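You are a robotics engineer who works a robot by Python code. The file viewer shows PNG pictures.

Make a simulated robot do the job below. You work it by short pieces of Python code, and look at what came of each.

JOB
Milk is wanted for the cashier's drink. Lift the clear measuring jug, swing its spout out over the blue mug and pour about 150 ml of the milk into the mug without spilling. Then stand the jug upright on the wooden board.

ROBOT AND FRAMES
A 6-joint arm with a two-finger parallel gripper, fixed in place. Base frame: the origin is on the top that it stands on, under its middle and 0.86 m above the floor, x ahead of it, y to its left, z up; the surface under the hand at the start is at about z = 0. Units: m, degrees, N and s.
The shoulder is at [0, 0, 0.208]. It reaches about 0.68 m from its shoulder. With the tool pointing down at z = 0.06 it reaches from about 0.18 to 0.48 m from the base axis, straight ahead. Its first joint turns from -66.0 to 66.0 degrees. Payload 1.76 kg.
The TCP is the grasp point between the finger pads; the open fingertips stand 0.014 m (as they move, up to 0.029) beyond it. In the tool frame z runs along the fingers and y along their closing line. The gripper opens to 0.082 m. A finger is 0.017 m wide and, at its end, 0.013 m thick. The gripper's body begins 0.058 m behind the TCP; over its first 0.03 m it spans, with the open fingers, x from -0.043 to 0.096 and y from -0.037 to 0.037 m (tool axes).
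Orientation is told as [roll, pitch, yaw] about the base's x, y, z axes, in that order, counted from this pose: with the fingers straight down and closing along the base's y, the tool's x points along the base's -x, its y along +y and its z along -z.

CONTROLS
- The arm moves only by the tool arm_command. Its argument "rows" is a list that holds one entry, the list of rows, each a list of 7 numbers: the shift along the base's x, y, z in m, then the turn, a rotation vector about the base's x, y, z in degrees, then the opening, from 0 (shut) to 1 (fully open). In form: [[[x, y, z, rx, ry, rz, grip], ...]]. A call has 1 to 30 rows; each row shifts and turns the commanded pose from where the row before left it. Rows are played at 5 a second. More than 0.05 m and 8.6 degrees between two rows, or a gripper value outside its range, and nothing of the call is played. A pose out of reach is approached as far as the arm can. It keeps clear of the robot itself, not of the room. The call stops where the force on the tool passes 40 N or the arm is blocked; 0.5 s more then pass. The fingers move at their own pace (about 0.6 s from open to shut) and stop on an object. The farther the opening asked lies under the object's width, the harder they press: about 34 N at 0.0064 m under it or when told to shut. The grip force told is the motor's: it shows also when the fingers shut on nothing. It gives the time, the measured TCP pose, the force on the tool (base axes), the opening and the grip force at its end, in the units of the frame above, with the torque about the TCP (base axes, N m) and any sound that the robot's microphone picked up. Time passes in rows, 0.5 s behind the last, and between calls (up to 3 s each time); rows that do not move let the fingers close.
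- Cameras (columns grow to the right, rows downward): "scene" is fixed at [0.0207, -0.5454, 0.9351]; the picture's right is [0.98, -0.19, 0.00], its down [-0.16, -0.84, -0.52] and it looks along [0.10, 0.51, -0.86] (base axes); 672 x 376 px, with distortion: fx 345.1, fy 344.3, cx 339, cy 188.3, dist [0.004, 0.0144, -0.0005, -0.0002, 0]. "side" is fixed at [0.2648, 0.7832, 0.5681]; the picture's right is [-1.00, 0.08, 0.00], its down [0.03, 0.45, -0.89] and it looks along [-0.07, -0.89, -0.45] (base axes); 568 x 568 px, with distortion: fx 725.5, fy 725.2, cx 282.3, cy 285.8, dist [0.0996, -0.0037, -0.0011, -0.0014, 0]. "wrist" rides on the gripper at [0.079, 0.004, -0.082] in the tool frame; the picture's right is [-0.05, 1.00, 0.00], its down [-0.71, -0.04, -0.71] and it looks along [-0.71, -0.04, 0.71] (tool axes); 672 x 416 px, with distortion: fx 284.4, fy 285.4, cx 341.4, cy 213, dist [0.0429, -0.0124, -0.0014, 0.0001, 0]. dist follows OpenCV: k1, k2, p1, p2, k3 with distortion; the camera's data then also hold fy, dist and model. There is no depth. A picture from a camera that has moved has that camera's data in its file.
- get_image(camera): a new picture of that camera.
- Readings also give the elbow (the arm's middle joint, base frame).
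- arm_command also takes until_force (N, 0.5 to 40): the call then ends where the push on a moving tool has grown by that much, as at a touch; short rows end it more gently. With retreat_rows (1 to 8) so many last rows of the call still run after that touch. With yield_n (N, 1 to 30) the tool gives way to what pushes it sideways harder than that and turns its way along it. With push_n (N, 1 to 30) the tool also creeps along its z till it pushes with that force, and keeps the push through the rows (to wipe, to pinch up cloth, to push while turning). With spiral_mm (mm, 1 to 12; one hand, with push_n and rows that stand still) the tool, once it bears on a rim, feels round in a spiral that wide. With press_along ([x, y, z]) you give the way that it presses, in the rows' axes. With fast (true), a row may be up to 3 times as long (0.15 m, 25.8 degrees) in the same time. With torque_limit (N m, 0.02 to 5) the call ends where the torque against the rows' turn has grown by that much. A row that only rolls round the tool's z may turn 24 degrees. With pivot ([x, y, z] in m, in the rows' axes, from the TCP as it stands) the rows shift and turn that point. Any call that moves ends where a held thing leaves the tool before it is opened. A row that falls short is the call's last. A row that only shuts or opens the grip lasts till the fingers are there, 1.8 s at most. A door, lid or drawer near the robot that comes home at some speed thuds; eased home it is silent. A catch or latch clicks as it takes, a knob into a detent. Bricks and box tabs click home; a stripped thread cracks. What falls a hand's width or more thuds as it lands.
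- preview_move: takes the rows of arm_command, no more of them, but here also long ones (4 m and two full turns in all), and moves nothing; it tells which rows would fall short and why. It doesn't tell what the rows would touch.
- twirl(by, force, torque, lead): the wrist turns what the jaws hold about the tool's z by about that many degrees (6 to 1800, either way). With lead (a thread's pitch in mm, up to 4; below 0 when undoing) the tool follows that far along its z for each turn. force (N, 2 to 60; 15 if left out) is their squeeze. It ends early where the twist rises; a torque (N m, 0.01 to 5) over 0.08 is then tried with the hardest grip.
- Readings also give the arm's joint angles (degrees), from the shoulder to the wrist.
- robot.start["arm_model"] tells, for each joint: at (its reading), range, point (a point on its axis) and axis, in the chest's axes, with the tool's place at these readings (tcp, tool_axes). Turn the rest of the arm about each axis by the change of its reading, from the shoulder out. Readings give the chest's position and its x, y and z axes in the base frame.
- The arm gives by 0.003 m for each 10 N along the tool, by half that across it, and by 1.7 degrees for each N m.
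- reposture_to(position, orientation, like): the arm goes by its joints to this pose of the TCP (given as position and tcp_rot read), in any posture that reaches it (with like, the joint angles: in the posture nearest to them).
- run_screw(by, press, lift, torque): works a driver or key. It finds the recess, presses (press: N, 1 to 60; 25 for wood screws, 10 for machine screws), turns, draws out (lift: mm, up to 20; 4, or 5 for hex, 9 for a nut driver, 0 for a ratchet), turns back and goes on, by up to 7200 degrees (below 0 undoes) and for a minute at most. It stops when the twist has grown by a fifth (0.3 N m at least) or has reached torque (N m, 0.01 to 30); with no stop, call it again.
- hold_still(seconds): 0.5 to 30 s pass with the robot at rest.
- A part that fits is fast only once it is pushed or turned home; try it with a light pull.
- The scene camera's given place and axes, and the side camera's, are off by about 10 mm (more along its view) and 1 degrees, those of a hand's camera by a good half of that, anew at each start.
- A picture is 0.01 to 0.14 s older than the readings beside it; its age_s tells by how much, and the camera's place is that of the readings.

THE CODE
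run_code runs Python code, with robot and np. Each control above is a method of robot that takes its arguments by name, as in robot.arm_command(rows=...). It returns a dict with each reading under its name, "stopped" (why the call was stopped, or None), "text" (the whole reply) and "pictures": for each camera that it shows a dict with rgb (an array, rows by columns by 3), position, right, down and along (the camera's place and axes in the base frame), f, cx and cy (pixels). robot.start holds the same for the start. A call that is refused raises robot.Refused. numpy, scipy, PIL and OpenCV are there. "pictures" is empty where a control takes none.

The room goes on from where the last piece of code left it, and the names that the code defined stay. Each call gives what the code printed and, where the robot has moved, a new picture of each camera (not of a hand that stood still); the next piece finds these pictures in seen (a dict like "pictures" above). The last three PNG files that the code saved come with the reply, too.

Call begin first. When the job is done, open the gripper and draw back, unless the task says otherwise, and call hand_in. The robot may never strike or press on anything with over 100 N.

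Request:
begin()

```text
The code runs in /workdir/runs/start0.
clock: 0.0
position: [0.2889, 0.0698, 0.3055]
tcp_rot: [0.2, -0.1, 0.1]
contact_force: [-0.6, 0.1, 1.0]
moment: [0.0, -0.02, 0.0]
gripper_width: 0.0818
gripper_force: 0.0
joint angles: [-13.3, 7.5, 0.0, 72.7, 0.2, 99.7, 13.0]
elbow: [0.0505, 0.013, 0.4318]
chest position: [0.0004, 0.0002, 0.2092]
chest axes: [[1.0, 0.0002, 0.0], [-0.0002, 1.0, 0.0], [0.0, 0.0, 1.0]]
at 0 s; pictures: scene, wrist, side
```

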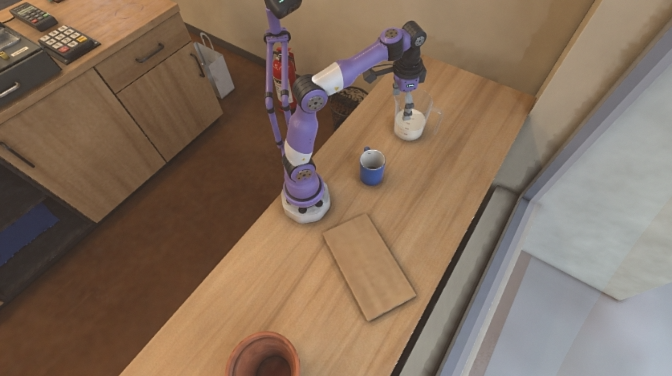

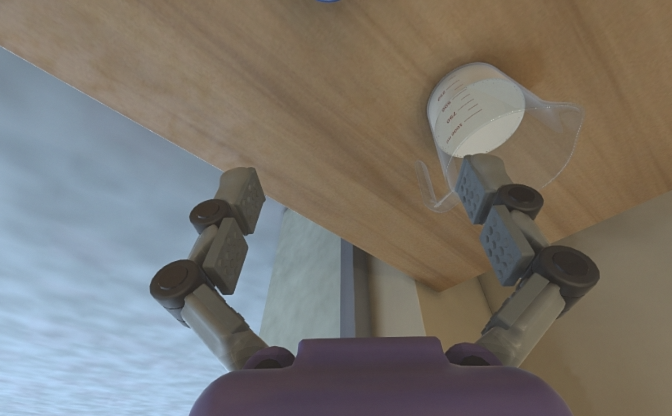

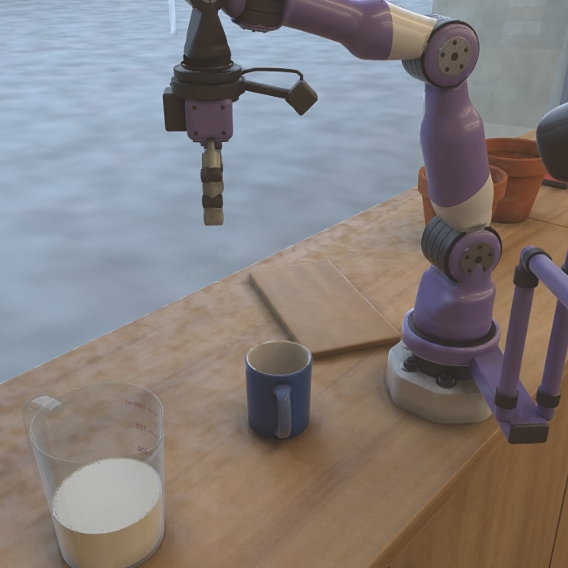

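```python
import cv2, json
from PIL import Image
s=robot.start
for k,v in s.items():
    if k!='pictures': print(k, v)
for n,p in s['pictures'].items():
    print(n,{k:(v if k!='rgb' else v.shape) for k,v in p.items()})
def save(p,name,box=None,sc=3):
    im=Image.fromarray(p['rgb'])
    if box: im=im.crop(box)
    im=im.resize((int(im.width*sc),int(im.height*sc)),Image.BICUBIC)
    im.save(name)
save(s['pictures']['scene'],'a.png',(300,60,480,330),4)
save(s['pictures']['side'],'b.png',(0,320,340,568),4)
save(s['pictures']['wrist'],'c.png',(380,30,620,250),5)
```

```text
stopped None
text clock: 0.0
position: [0.2889, 0.0698, 0.3055]
tcp_rot: [0.2, -0.1, 0.1]
contact_force: [-0.6, 0.1, 1.0]
moment: [0.0, -0.02, 0.0]
gripper_width: 0.0818
gripper_force: 0.0
joint angles: [-13.3, 7.5, 0.0, 72.7, 0.2, 99.7, 13.0]
elbow: [0.0505, 0.013, 0.4318]
chest position: [0.0004, 0.0002, 0.2092]
chest axes: [[1.0, 0.0002, 0.0], [-0.0002, 1.0, 0.0], [0.0, 0.0, 1.0]]
clock 0.0
position [0.2889, 0.0698, 0.3055]
tcp_rot [0.2, -0.1, 0.1]
contact_force [-0.6, 0.1, 1.0]
moment [0.0, -0.02, 0.0]
gripper_width 0.0818
gripper_force 0.0
joint angles [-13.3, 7.5, 0.0, 72.7, 0.2, 99.7, 13.0]
elbow [0.0505, 0.013, 0.4318]
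chest position [0.0004, 0.0002, 0.2092]
chest axes [[1.0, 0.0002, 0.0], [-0.0002, 1.0, 0.0], [0.0, 0.0, 1.0]]
arm_model {'at': [-13.28, 7.48, 0.0, 72.67, 0.22, 99.7, 13.05], 'range': [[-64.0, 64.0], [-84.0, 118.0], [0.0, 0.0], [2.0, 147.0], [-84.0, 84.0], [-115.0, 115.0], [-172.0, 172.0]], 'point': [[0.0, 0.0, -0.108], [0.0, 0.0, 0.0], [0.0088, 0.0021, 0.0685], [0.0531, 0.0125, 0.2252], [0.2388, 0.0564, 0.2835], [0.2884, 0.0679, 0.2923], [0.2885, 0.0679, 0.2313]], 'axis': [[0.0, 0.0, -1.0], [-0.2297, 0.9733, 0.0], [0.0, 0.0, 0.0], [-0.2297, 0.9733, 0.0], [0.1665, 0.0393, -0.9853], [-0.226, 0.9741, 0.0007], [0.0023, 0.0012, -1.0]], 'slides': [False, False, False, False, False, False, False], 'tcp': [0.2888, 0.0681, 0.0979], 'tool_axes': [[-1.0, -0.0003, -0.0023], [-0.0003, 1.0, 0.0012], [0.0023, 0.0012, -1.0]]}
scene {'position': array([ 0.0207, -0.5454,  0.9351]), 'right': array([ 0.9824, -0.1866,  0.    ]), 'down': array([-0.1598, -0.8411, -0.5167]), 'along': array([ 0.0964,  0.5076, -0.8562]), 'f': 345.1, 'cx': 339.0, 'cy': 188.3, 'fy': 344.3, 'dist': array([ 0.004 ,  0.0144, -0.0005, -0.0002,  0.    ]), 'model': 'radial', 'age_s': 0.045, 'rgb': (376, 672, 3)}
wrist {'position': array([0.2095, 0.0717, 0.3872]), 'right': array([0.052 , 0.9986, 0.0011]), 'down': array([ 0.7045, -0.0374,  0.7088]), 'along': array([ 0.7079, -0.0361, -0.7054]), 'f': 284.4, 'cx': 341.4, 'cy': 213.0, 'fy': 285.4, 'dist': array([ 0.0429, -0.0124, -0.0014,  0.0001,  0.    ]), 'model': 'radial', 'age_s': 0.033, 'rgb': (416, 672, 3)}
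side {'position': array([0.2648, 0.7832, 0.5681]), 'right': array([-0.997 ,  0.0775,  0.    ]), 'down': array([ 0.0347,  0.4461, -0.8943]), 'along': array([-0.0693, -0.8916, -0.4475]), 'f': 725.5, 'cx': 282.3, 'cy': 285.8, 'fy': 725.2, 'dist': array([ 0.0996, -0.0037, -0.0011, -0.0014,  0.    ]), 'model': 'radial', 'age_s': 0.074, 'rgb': (568, 568, 3)}
at 0 s; pictures: a.png, b.png, c.png
```

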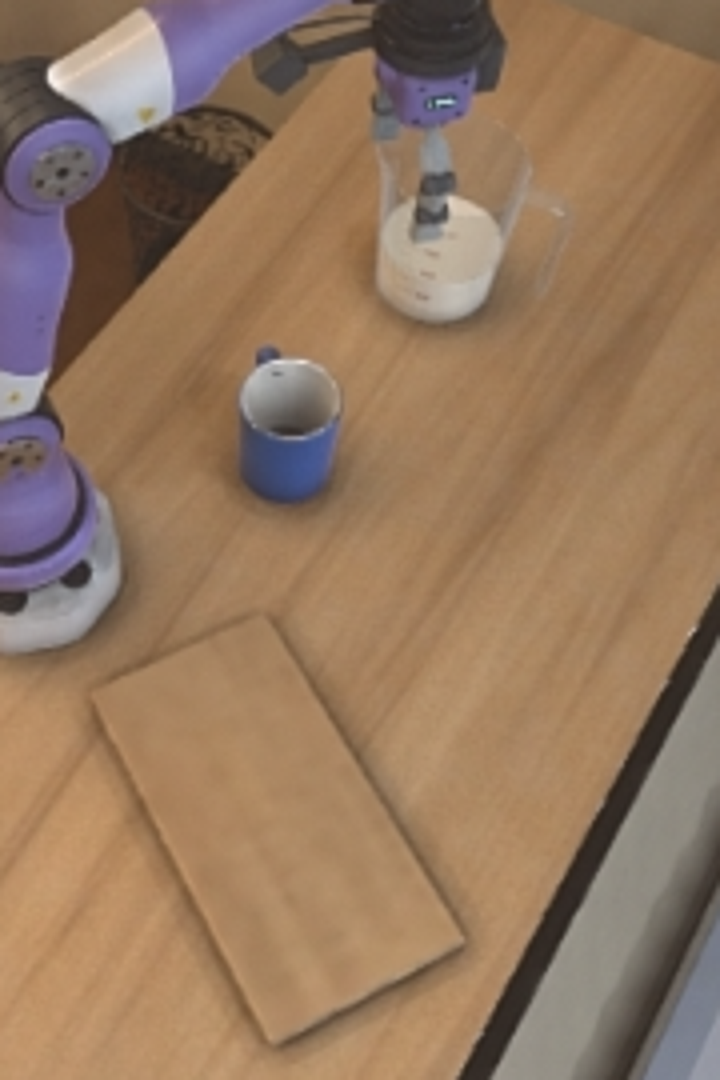

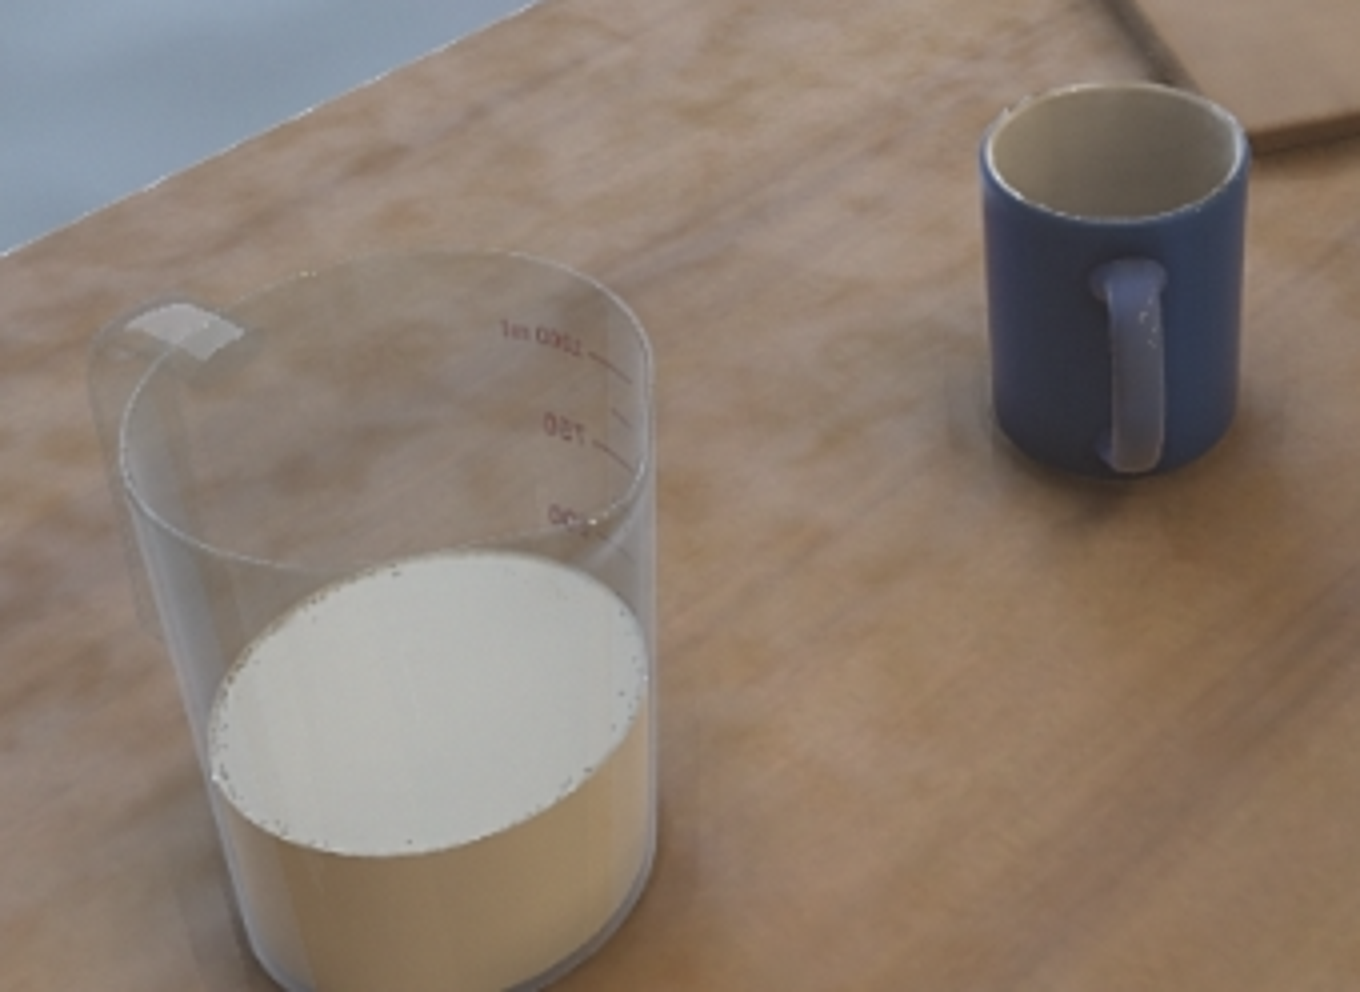

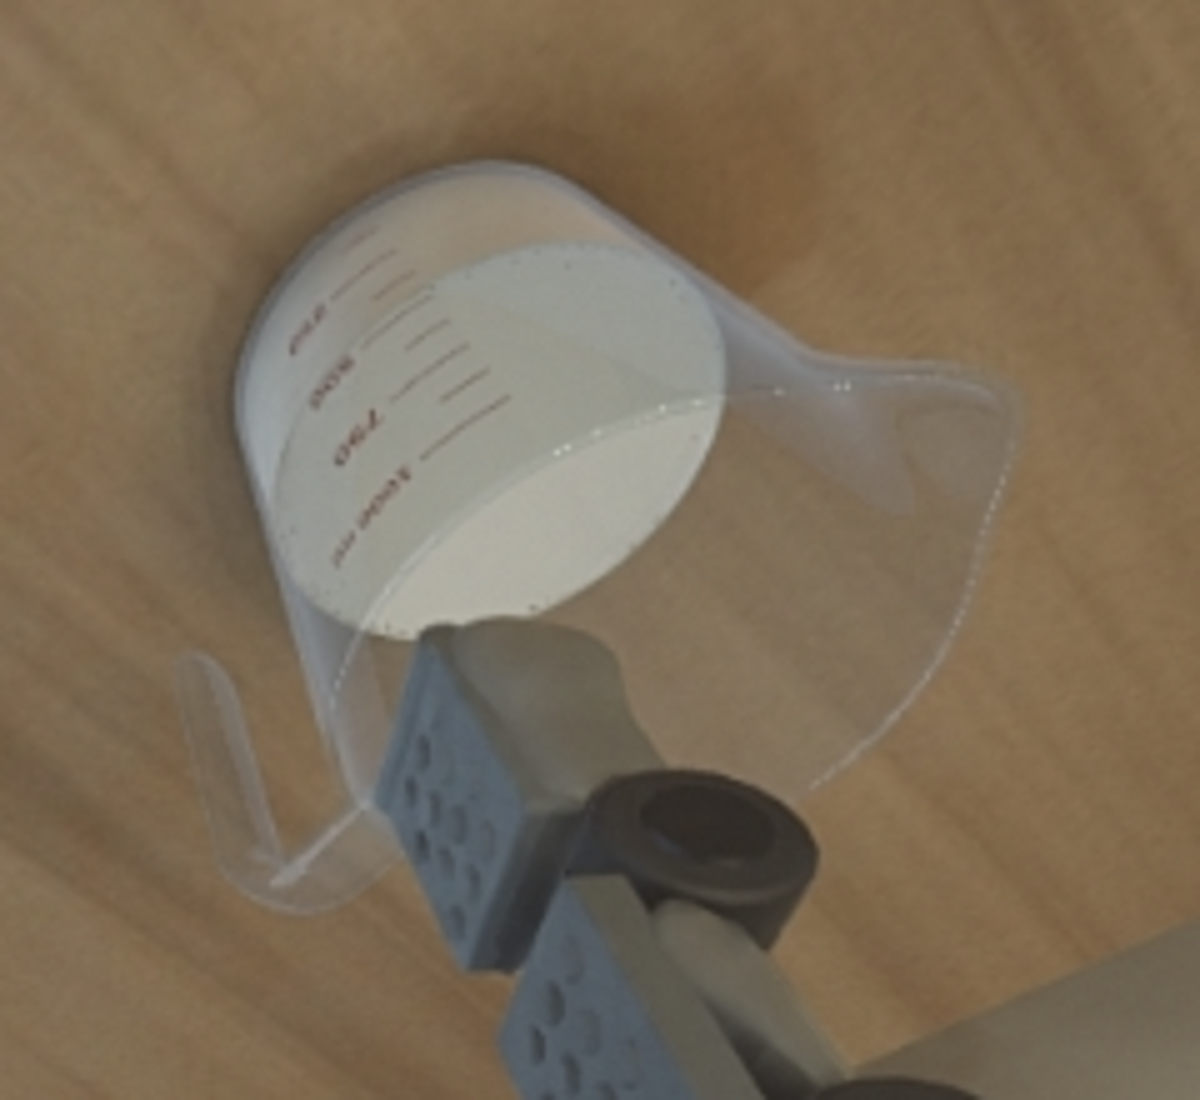

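```python
from scipy.spatial.transform import Rotation as Rot
from scipy.optimize import least_squares
np.set_printoptions(precision=4,suppress=True,linewidth=150)
def Kof(p): return np.array([[p['f'],0,p['cx']],[0,p.get('fy',p['f']),p['cy']],[0,0,1.]])
def Rc(p): return np.array([p['right'],p['down'],p['along']])
def ray(p,u,v):
    x=cv2.undistortPoints(np.array([[[u,v]]],float),Kof(p),np.array(p['dist']))[0,0]
    d=Rc(p).T@np.array([x[0],x[1],1.]); return np.array(p['position']),d/np.linalg.norm(d)
def onz(p,u,v,z=0):
    o,d=ray(p,u,v); return o+d*(z-o[2])/d[2]
def proj(p,X):
    X=np.atleast_2d(np.array(X,float))
    Xc=(X-np.array(p['position']))@Rc(p).T
    uv,_=cv2.projectPoints(Xc,np.zeros(3),np.zeros(3),Kof(p),np.array(p['dist']))
    return uv[:,0,:]
def tri(*obs):
    A=np.zeros((3,3));b=np.zeros(3);rs=[]
    for p,u,v in obs:
        o,d=ray(p,u,v);M=np.eye(3)-np.outer(d,d);A+=M;b+=M@o;rs.append((o,M))
    X=np.linalg.solve(A,b)
    return X,[round(float(np.linalg.norm(M@(X-o))),4) for o,M in rs]
P0=s['pictures']; sc,sd,wr=P0['scene'],P0['side'],P0['wrist']
print('mug rim',tri((sc,300+290/4,60+397/4),(sd,1115/4,320+152/4)))
print('milk centre',tri((sc,300+440/4,60+243/4),(sd,428/4,320+703/4),(wr,380+500/5,30+440/5)))
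print('handle top',tri((sc,300+563/4,60+210/4),(sd,150/4,320+315/4),(wr,380+290/5,30+890/5)))
print('handle end',tri((sc,300+542/4,60+293/4),(wr,380+200/5,30+660/5)))
print('spout', onz(wr,380+1015/5,30+395/5,0.15))
for uv in [(263,615),(93,693),(275,1045),(465,942)]:
    print('board',onz(sc,300+uv[0]/4,60+uv[1]/4,0.015))
print(tri((sc,300+263/4,60+615/4),(sd,312,353)),tri((sc,300+465/4,60+942/4),(sd,249,270)),tri((sc,300+275/4,60+1045/4),(sd,328,261)))
```

```text
mug rim (array([0.2216, 0.0338, 0.0963]), [0.0108, 0.0108])
milk centre (array([0.3971, 0.2158, 0.0521]), [0.0196, 0.0053, 0.0202])
handle top (array([0.4673, 0.161 , 0.1327]), [0.0179, 0.0075, 0.0184])
handle end (array([ 0.5207,  0.1995, -0.0435]), [0.0015, 0.0015])
spout [0.3341 0.271  0.15  ]
board [ 0.1861 -0.1021  0.015 ]
board [ 0.0513 -0.1407  0.015 ]
board [ 0.1248 -0.4     0.015 ]
board [ 0.2618 -0.3608  0.015 ]
(array([ 0.1694, -0.1012,  0.0177]), [0.0162, 0.0162]) (array([ 0.2457, -0.3627,  0.0295]), [0.012, 0.012]) (array([ 0.1071, -0.3986,  0.0246]), [0.0168, 0.0168])
at 0 s; pictures: none, as the robot has not moved
```

```python
am=s['arm_model']; CH=np.array([0.0004,0.0002,0.2092])
Q0=np.array(am['at']); PT=np.array(am['point']); AX=np.array(am['axis']); RNG=np.array(am['range'])
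R0=np.array([[-1,0,0],[0,1,0],[0,0,-1.]]).T
TA=np.array(am['tool_axes']).T
def fk(q,allp=False):
    R=np.eye(3);t=np.zeros(3);pts=[]
    for i in range(7):
        pts.append(R@PT[i]+t+CH)
        if i==2: continue
        Ri=Rot.from_rotvec(AX[i]/np.linalg.norm(AX[i])*np.radians(q[i]-Q0[i])).as_matrix()
        t=R@(PT[i]-Ri@PT[i])+t; R=R@Ri
    p=R@np.array(am['tcp'])+t+CH
    return (p,R@TA,np.array(pts)) if allp else (p,R@TA)
def Rof(rpy): return Rot.from_euler('xyz',rpy,degrees=True).as_matrix()@R0
def rpyof(R): return Rot.from_matrix(R@R0.T).as_euler('xyz',degrees=True)
idx=[0,1,3,4,5,6]
def ik(p,R,q0=None):
    q0=Q0 if q0 is None else np.array(q0)
    def full(x):
        q=np.zeros(7);q[idx]=x;return q
    def f(x):
        pp,RR=fk(full(x)); return np.r_[(pp-p)*1000,Rot.from_matrix(RR@R.T).as_rotvec()*200]
    lo,hi=RNG[idx,0],RNG[idx,1]
    r=least_squares(f,np.clip(q0[idx],lo+.01,hi-.01),bounds=(lo,hi))
    return full(r.x),np.linalg.norm(r.fun)
last=s; LOG=[]
def pose(r=None):
    r=r or last
    return np.array(r['position']),Rof(r['tcp_rot'])
cmd=[np.array(s['position']),Rof([0,0,0]),1.0]
cmd[1]=Rof(s['tcp_rot'])
def rows_to(p,R,g=None,step=0.03,ang=6,frm=None):
    p0,Rr,g0=frm or cmd
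    g=g0 if g is None else g
    d=np.array(p)-p0; rv=Rot.from_matrix(R@Rr.T).as_rotvec(degrees=True)
    n=int(max(1,np.ceil(np.linalg.norm(d)/step),np.ceil(np.linalg.norm(rv)/ang)))
    return [[*(d/n),*(rv/n),g] for _ in range(n)]
def brief(r):
    print('t',r['clock'],'p',r['position'],'rot',r['tcp_rot'],'F',r['contact_force'],'M',r['moment'],'w',r['gripper_width'],r['gripper_force'],'q',r['joint angles'],'stop',r['stopped'])
def play(rows,**kw):
    global last
    for i in range(0,len(rows),30):
        ch=[[float(x) for x in r_] for r_ in rows[i:i+30]]
        last=robot.arm_command(rows=[ch],**kw); LOG.append(last)
        for r_ in ch:
            cmd[0]=cmd[0]+np.array(r_[:3]); cmd[1]=Rot.from_rotvec(r_[3:6],degrees=True).as_matrix()@cmd[1]; cmd[2]=r_[6]
        if last['stopped']:
            print(last['text']); cmd[0],cmd[1]=pose(); break
    brief(last); return last
def go(p,R,g=None,step=0.03,ang=6,**kw): return play(rows_to(p,R,g,step,ang),**kw)
for p,rpy in [([0.30,0.16,0.28],[0,0,20]),([0.33,0.05,0.26],[0,0,60]),([0.27,0.28,0.27],[0,0,-20]),([0.42,0.1,0.25],[0,0,80]),([0.47,0.16,0.13],[0,0,-40]),([0.47,0.16,0.13],[0,-20,20])]:
    print(p,rpy,ik(np.array(p),Rof(rpy)))
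V={}
V['a']=go([0.30,0.16,0.28],Rof([0,0,25]))
print(V['a']['text']); print(V['a']['pictures'].keys())
```

```text
[0.3, 0.16, 0.28] [0, 0, 20] (array([-28.0731,  17.9427,   0.    ,  65.3723,   0.0037,  96.679 ,   8.0732]), np.float64(2.6380768658096944e-12))
[0.33, 0.05, 0.26] [0, 0, 60] (array([ -8.5976,  15.1929,   0.    ,  73.75  ,   0.0262,  91.0511, -51.425 ]), np.float64(1.9670266211510967e-13))
[0.27, 0.28, 0.27] [0, 0, -20] (array([-46.0649,  34.3535,   0.    ,  42.9603,   0.0019, 102.6802,  66.0672]), np.float64(1.9931912845309336e-13))
[0.42, 0.1, 0.25] [0, 0, 80] (array([-13.3821,  55.0308,   0.    ,  11.8008,  -0.002 , 111.9185, -66.6115]), np.float64(6.6534970820819765))
[0.47, 0.16, 0.13] [0, 0, -40] (array([-18.7893,  70.499 ,   0.    ,  11.8003,  -0.0562,  93.8653,  58.8495]), np.float64(19.317012793511243))
[0.47, 0.16, 0.13] [0, -20, 20] (array([-18.4963,  45.6122,   0.    ,  59.2163,  -0.9033,  55.1686,  -0.6692]), np.float64(3.441073122121523e-11))
t 1.6 p [0.3004, 0.1595, 0.2819] rot [-0.1, -0.1, 25.1] F [-0.4, -0.5, 0.2] M [-0.01, 0.0, -0.04] w 0.0818 0.0 q [-27.8, 18.0, 0.0, 65.0, -0.8, 97.0, 3.4] stop None
clock: 1.6
position: [0.3004, 0.1595, 0.2819]
tcp_rot: [-0.1, -0.1, 25.1]
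contact_force: [-0.4, -0.5, 0.2]
moment: [-0.01, 0.0, -0.04]
gripper_width: 0.0818
gripper_force: 0.0
joint angles: [-27.8, 18.0, 0.0, 65.0, -0.8, 97.0, 3.4]
elbow: [0.0817, 0.0448, 0.4196]
joints allow a turn about the tool's z of: [170.0, -180.0]
chest position: [0.0004, 0.0002, 0.2092]
chest axes: [[1.0, 0.0, 0.0], [0.0, 1.0, 0.0], [0.0, 0.0, 1.0]]
dict_keys([])
at 2 s; pictures: scene, wrist, side
```

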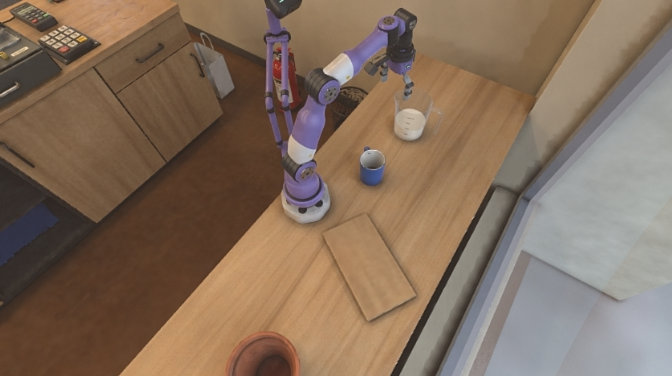

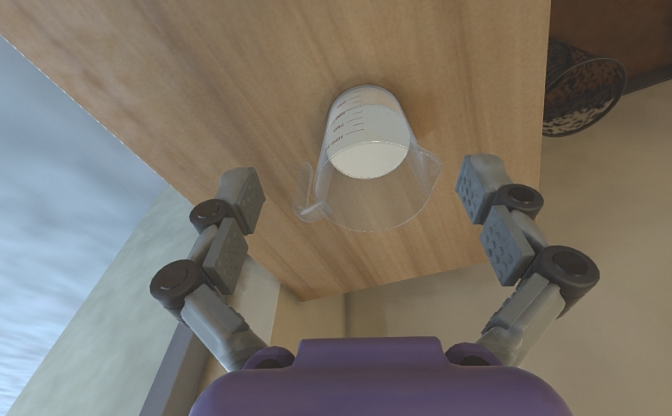

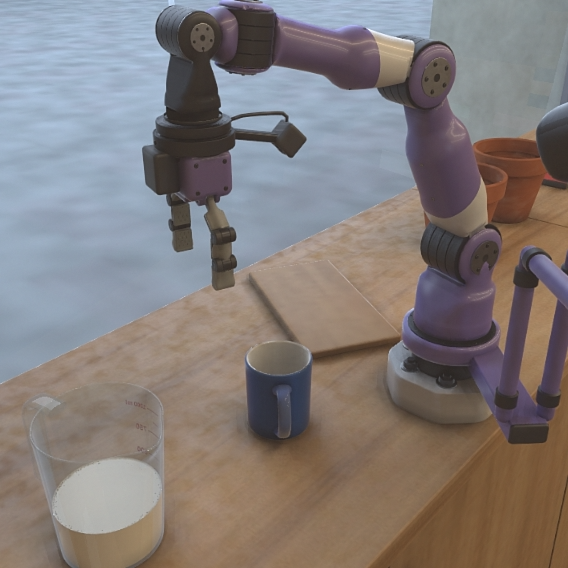

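```python
def snap(cams=('wrist','scene','side')):
    o={}
    for c in cams:
        r=robot.get_image(camera=c); o[c]=r['pictures'][c]
    o['r']=last
    return o
V={'0':dict(P0,r=s),'a':dict(seen,r=last)}
for k,p,rpy in [('b',[0.40,0.10,0.24],[0,0,80]),('c',[0.30,0.27,0.25],[0,0,-35]),('d',[0.22,0.05,0.25],[0,0,0])]:
    print(ik(np.array(p),Rof(rpy)))
    go(p,Rof(rpy),step=0.03,ang=8); robot.hold_still(seconds=0.5)
    V[k]=snap()
save(V['b']['wrist'],'a.png',None,2);save(V['c']['wrist'],'b.png',None,2);save(V['a']['wrist'],'c.png',(270,60,470,250),5)
```

```text
(array([-14.0259,  41.2763,   0.    ,  38.5658,   0.0025, 100.1519, -65.9726]), np.float64(7.982924221704451e-12))
t 3.5 p [0.4, 0.0969, 0.24] rot [0.1, -0.2, 79.9] F [-0.7, 1.2, -0.5] M [0.0, 0.0, -0.02] w 0.0818 0.0 q [-13.8, 41.2, 0.0, 38.4, 1.4, 100.3, -67.5] stop None
(array([-42.0065,  38.2935,   0.    ,  41.2314,   0.0023, 100.4691,  77.0082]), np.float64(2.8683758891189854e-13))
t 7.5 p [0.3, 0.2673, 0.2507] rot [-0.1, 0.0, -35.3] F [0.5, -0.3, 0.8] M [0.03, 0.0, -0.01] w 0.0818 0.2 q [-41.7, 38.0, 0.0, 41.2, 0.1, 100.9, 77.0] stop None
(array([-12.7722, -12.479 ,   0.    , 107.0221,  -0.0066,  85.4509,  12.7821]), np.float64(7.572913306299301e-12))
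t 10.0 p [0.2189, 0.0472, 0.2516] rot [0.0, -0.2, -0.4] F [0.2, -0.5, -0.2] M [0.01, 0.01, -0.01] w 0.0818 0.0 q [-12.6, -12.9, 0.0, 106.9, 1.1, 85.8, 11.8] stop None
at 10 s; pictures: scene, wrist, side, a.png, b.png, c.png
```

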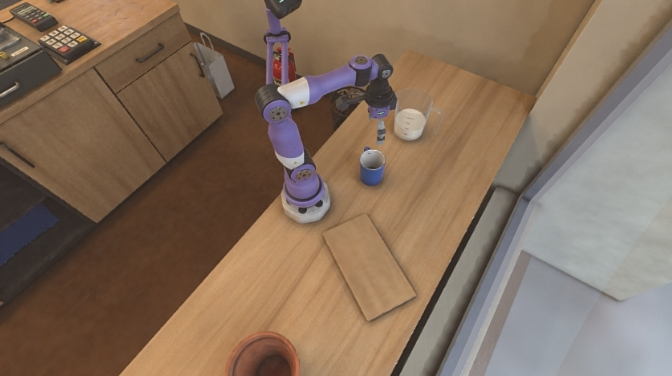

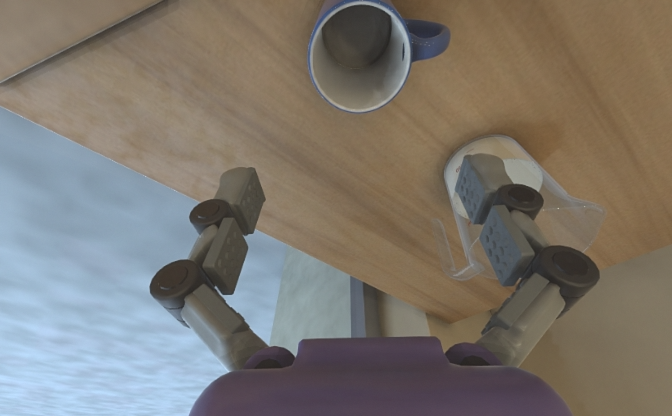

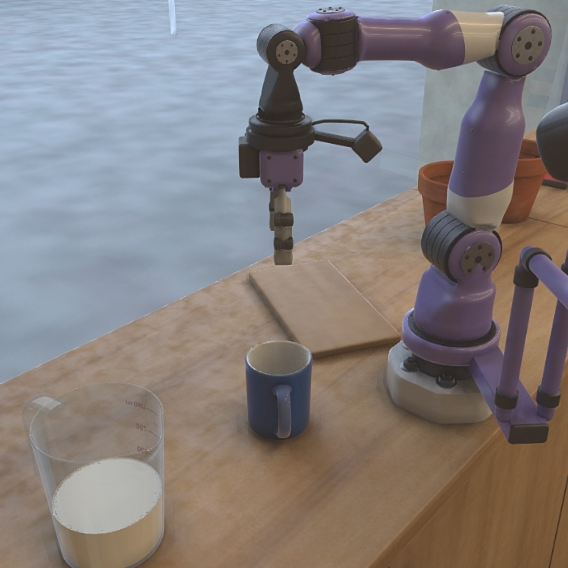

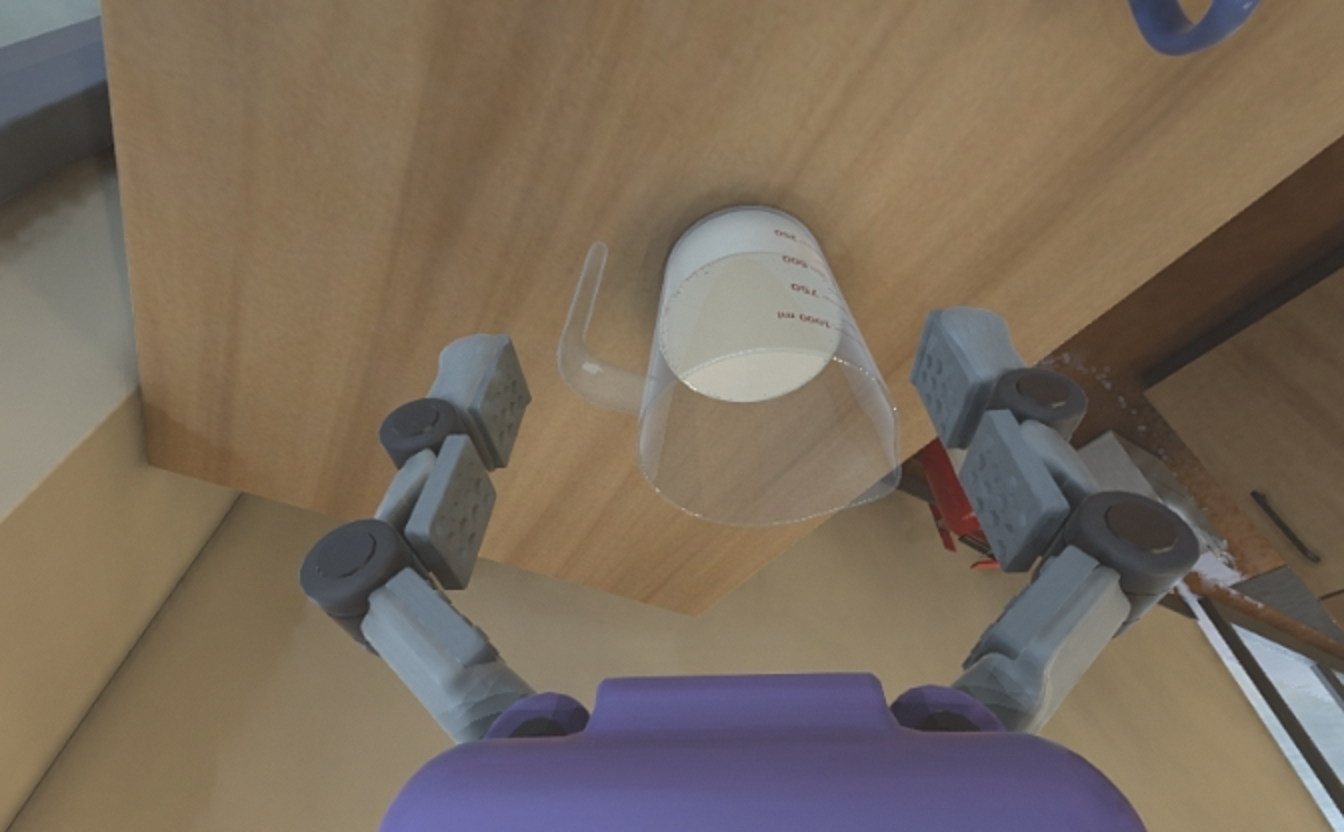

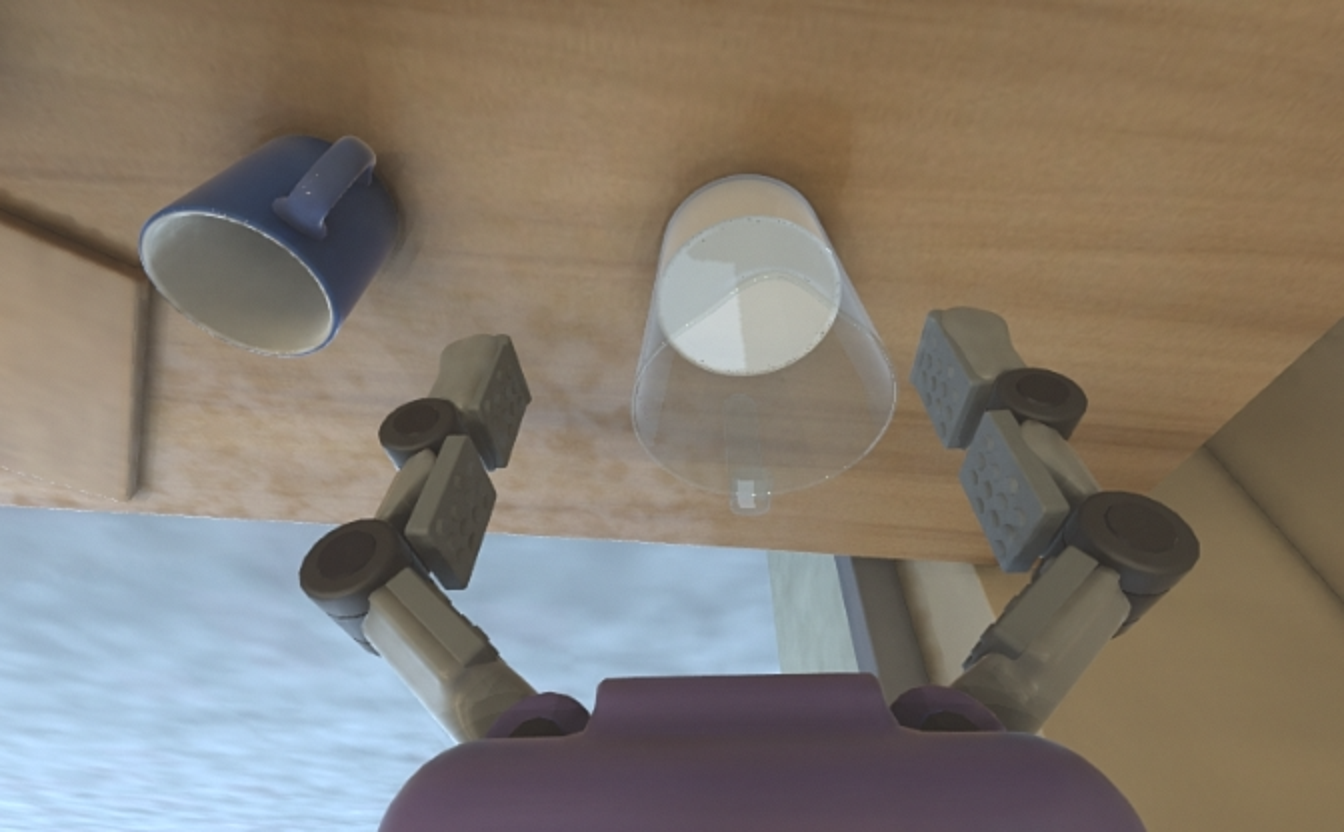

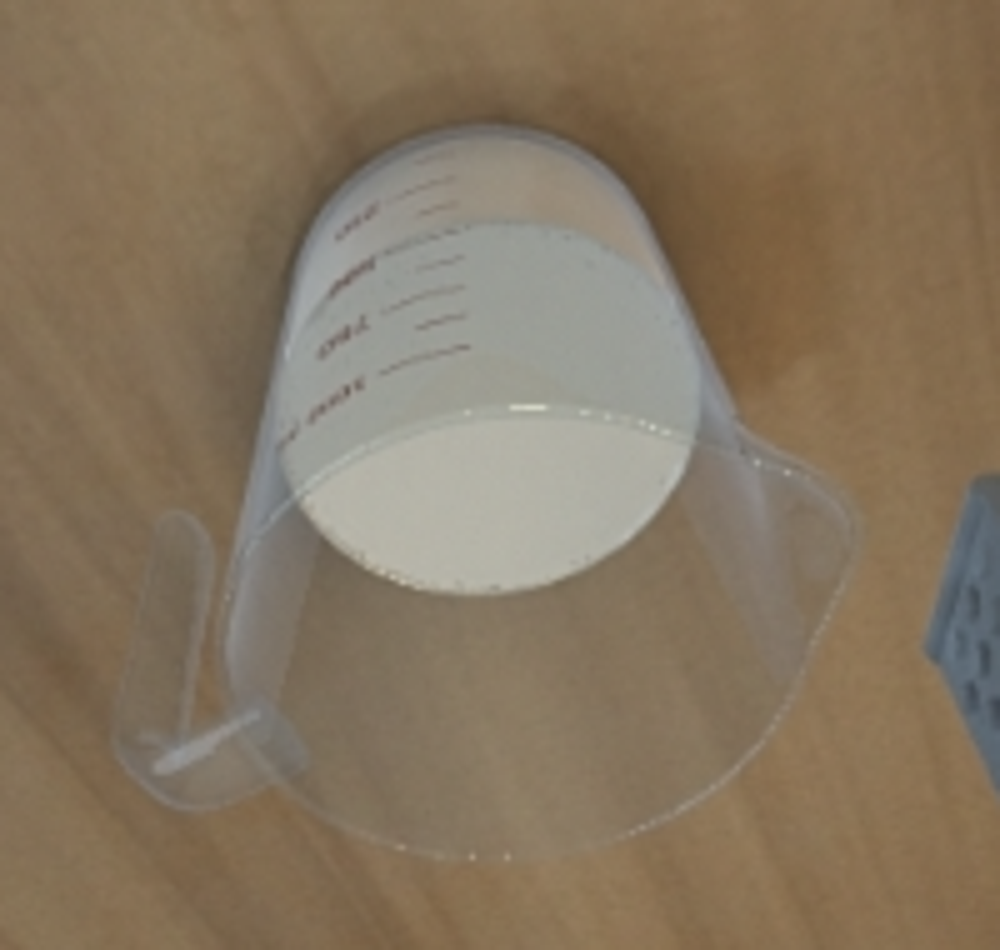

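```python
def grid(p,name,box,sc,st=10,pts=None,gam=None):
    a=p['rgb']
    im=np.array(Image.fromarray(a).crop(box).resize((int((box[2]-box[0])*sc),int((box[3]-box[1])*sc)),Image.BICUBIC))
    if gam:
        g=im.astype(float); lo,hi=np.percentile(g,0.5),np.percentile(g,99.7); im=np.clip((g-lo)/(hi-lo)*255,0,255).astype(np.uint8)
    im=np.ascontiguousarray(im)
    if pts is not None:
        for q,c in pts:
            for u,v in q:
                if np.isfinite(u) and abs(u)<5000 and abs(v)<5000: cv2.circle(im,(int(round((u+.5-box[0])*sc)),int(round((v+.5-box[1])*sc))),1,c,-1)
    if name: Image.fromarray(im).save(name)
    return im
grid(V['d']['wrist'],'a.png',(290,0,470,130),6,gam=1)
grid(V['b']['wrist'],'b.png',(265,90,465,275),6,gam=1)
grid(V['c']['wrist'],'c.png',(290,75,470,275),6,gam=1)
```

```text
at 10 s; pictures: a.png, b.png, c.png
```

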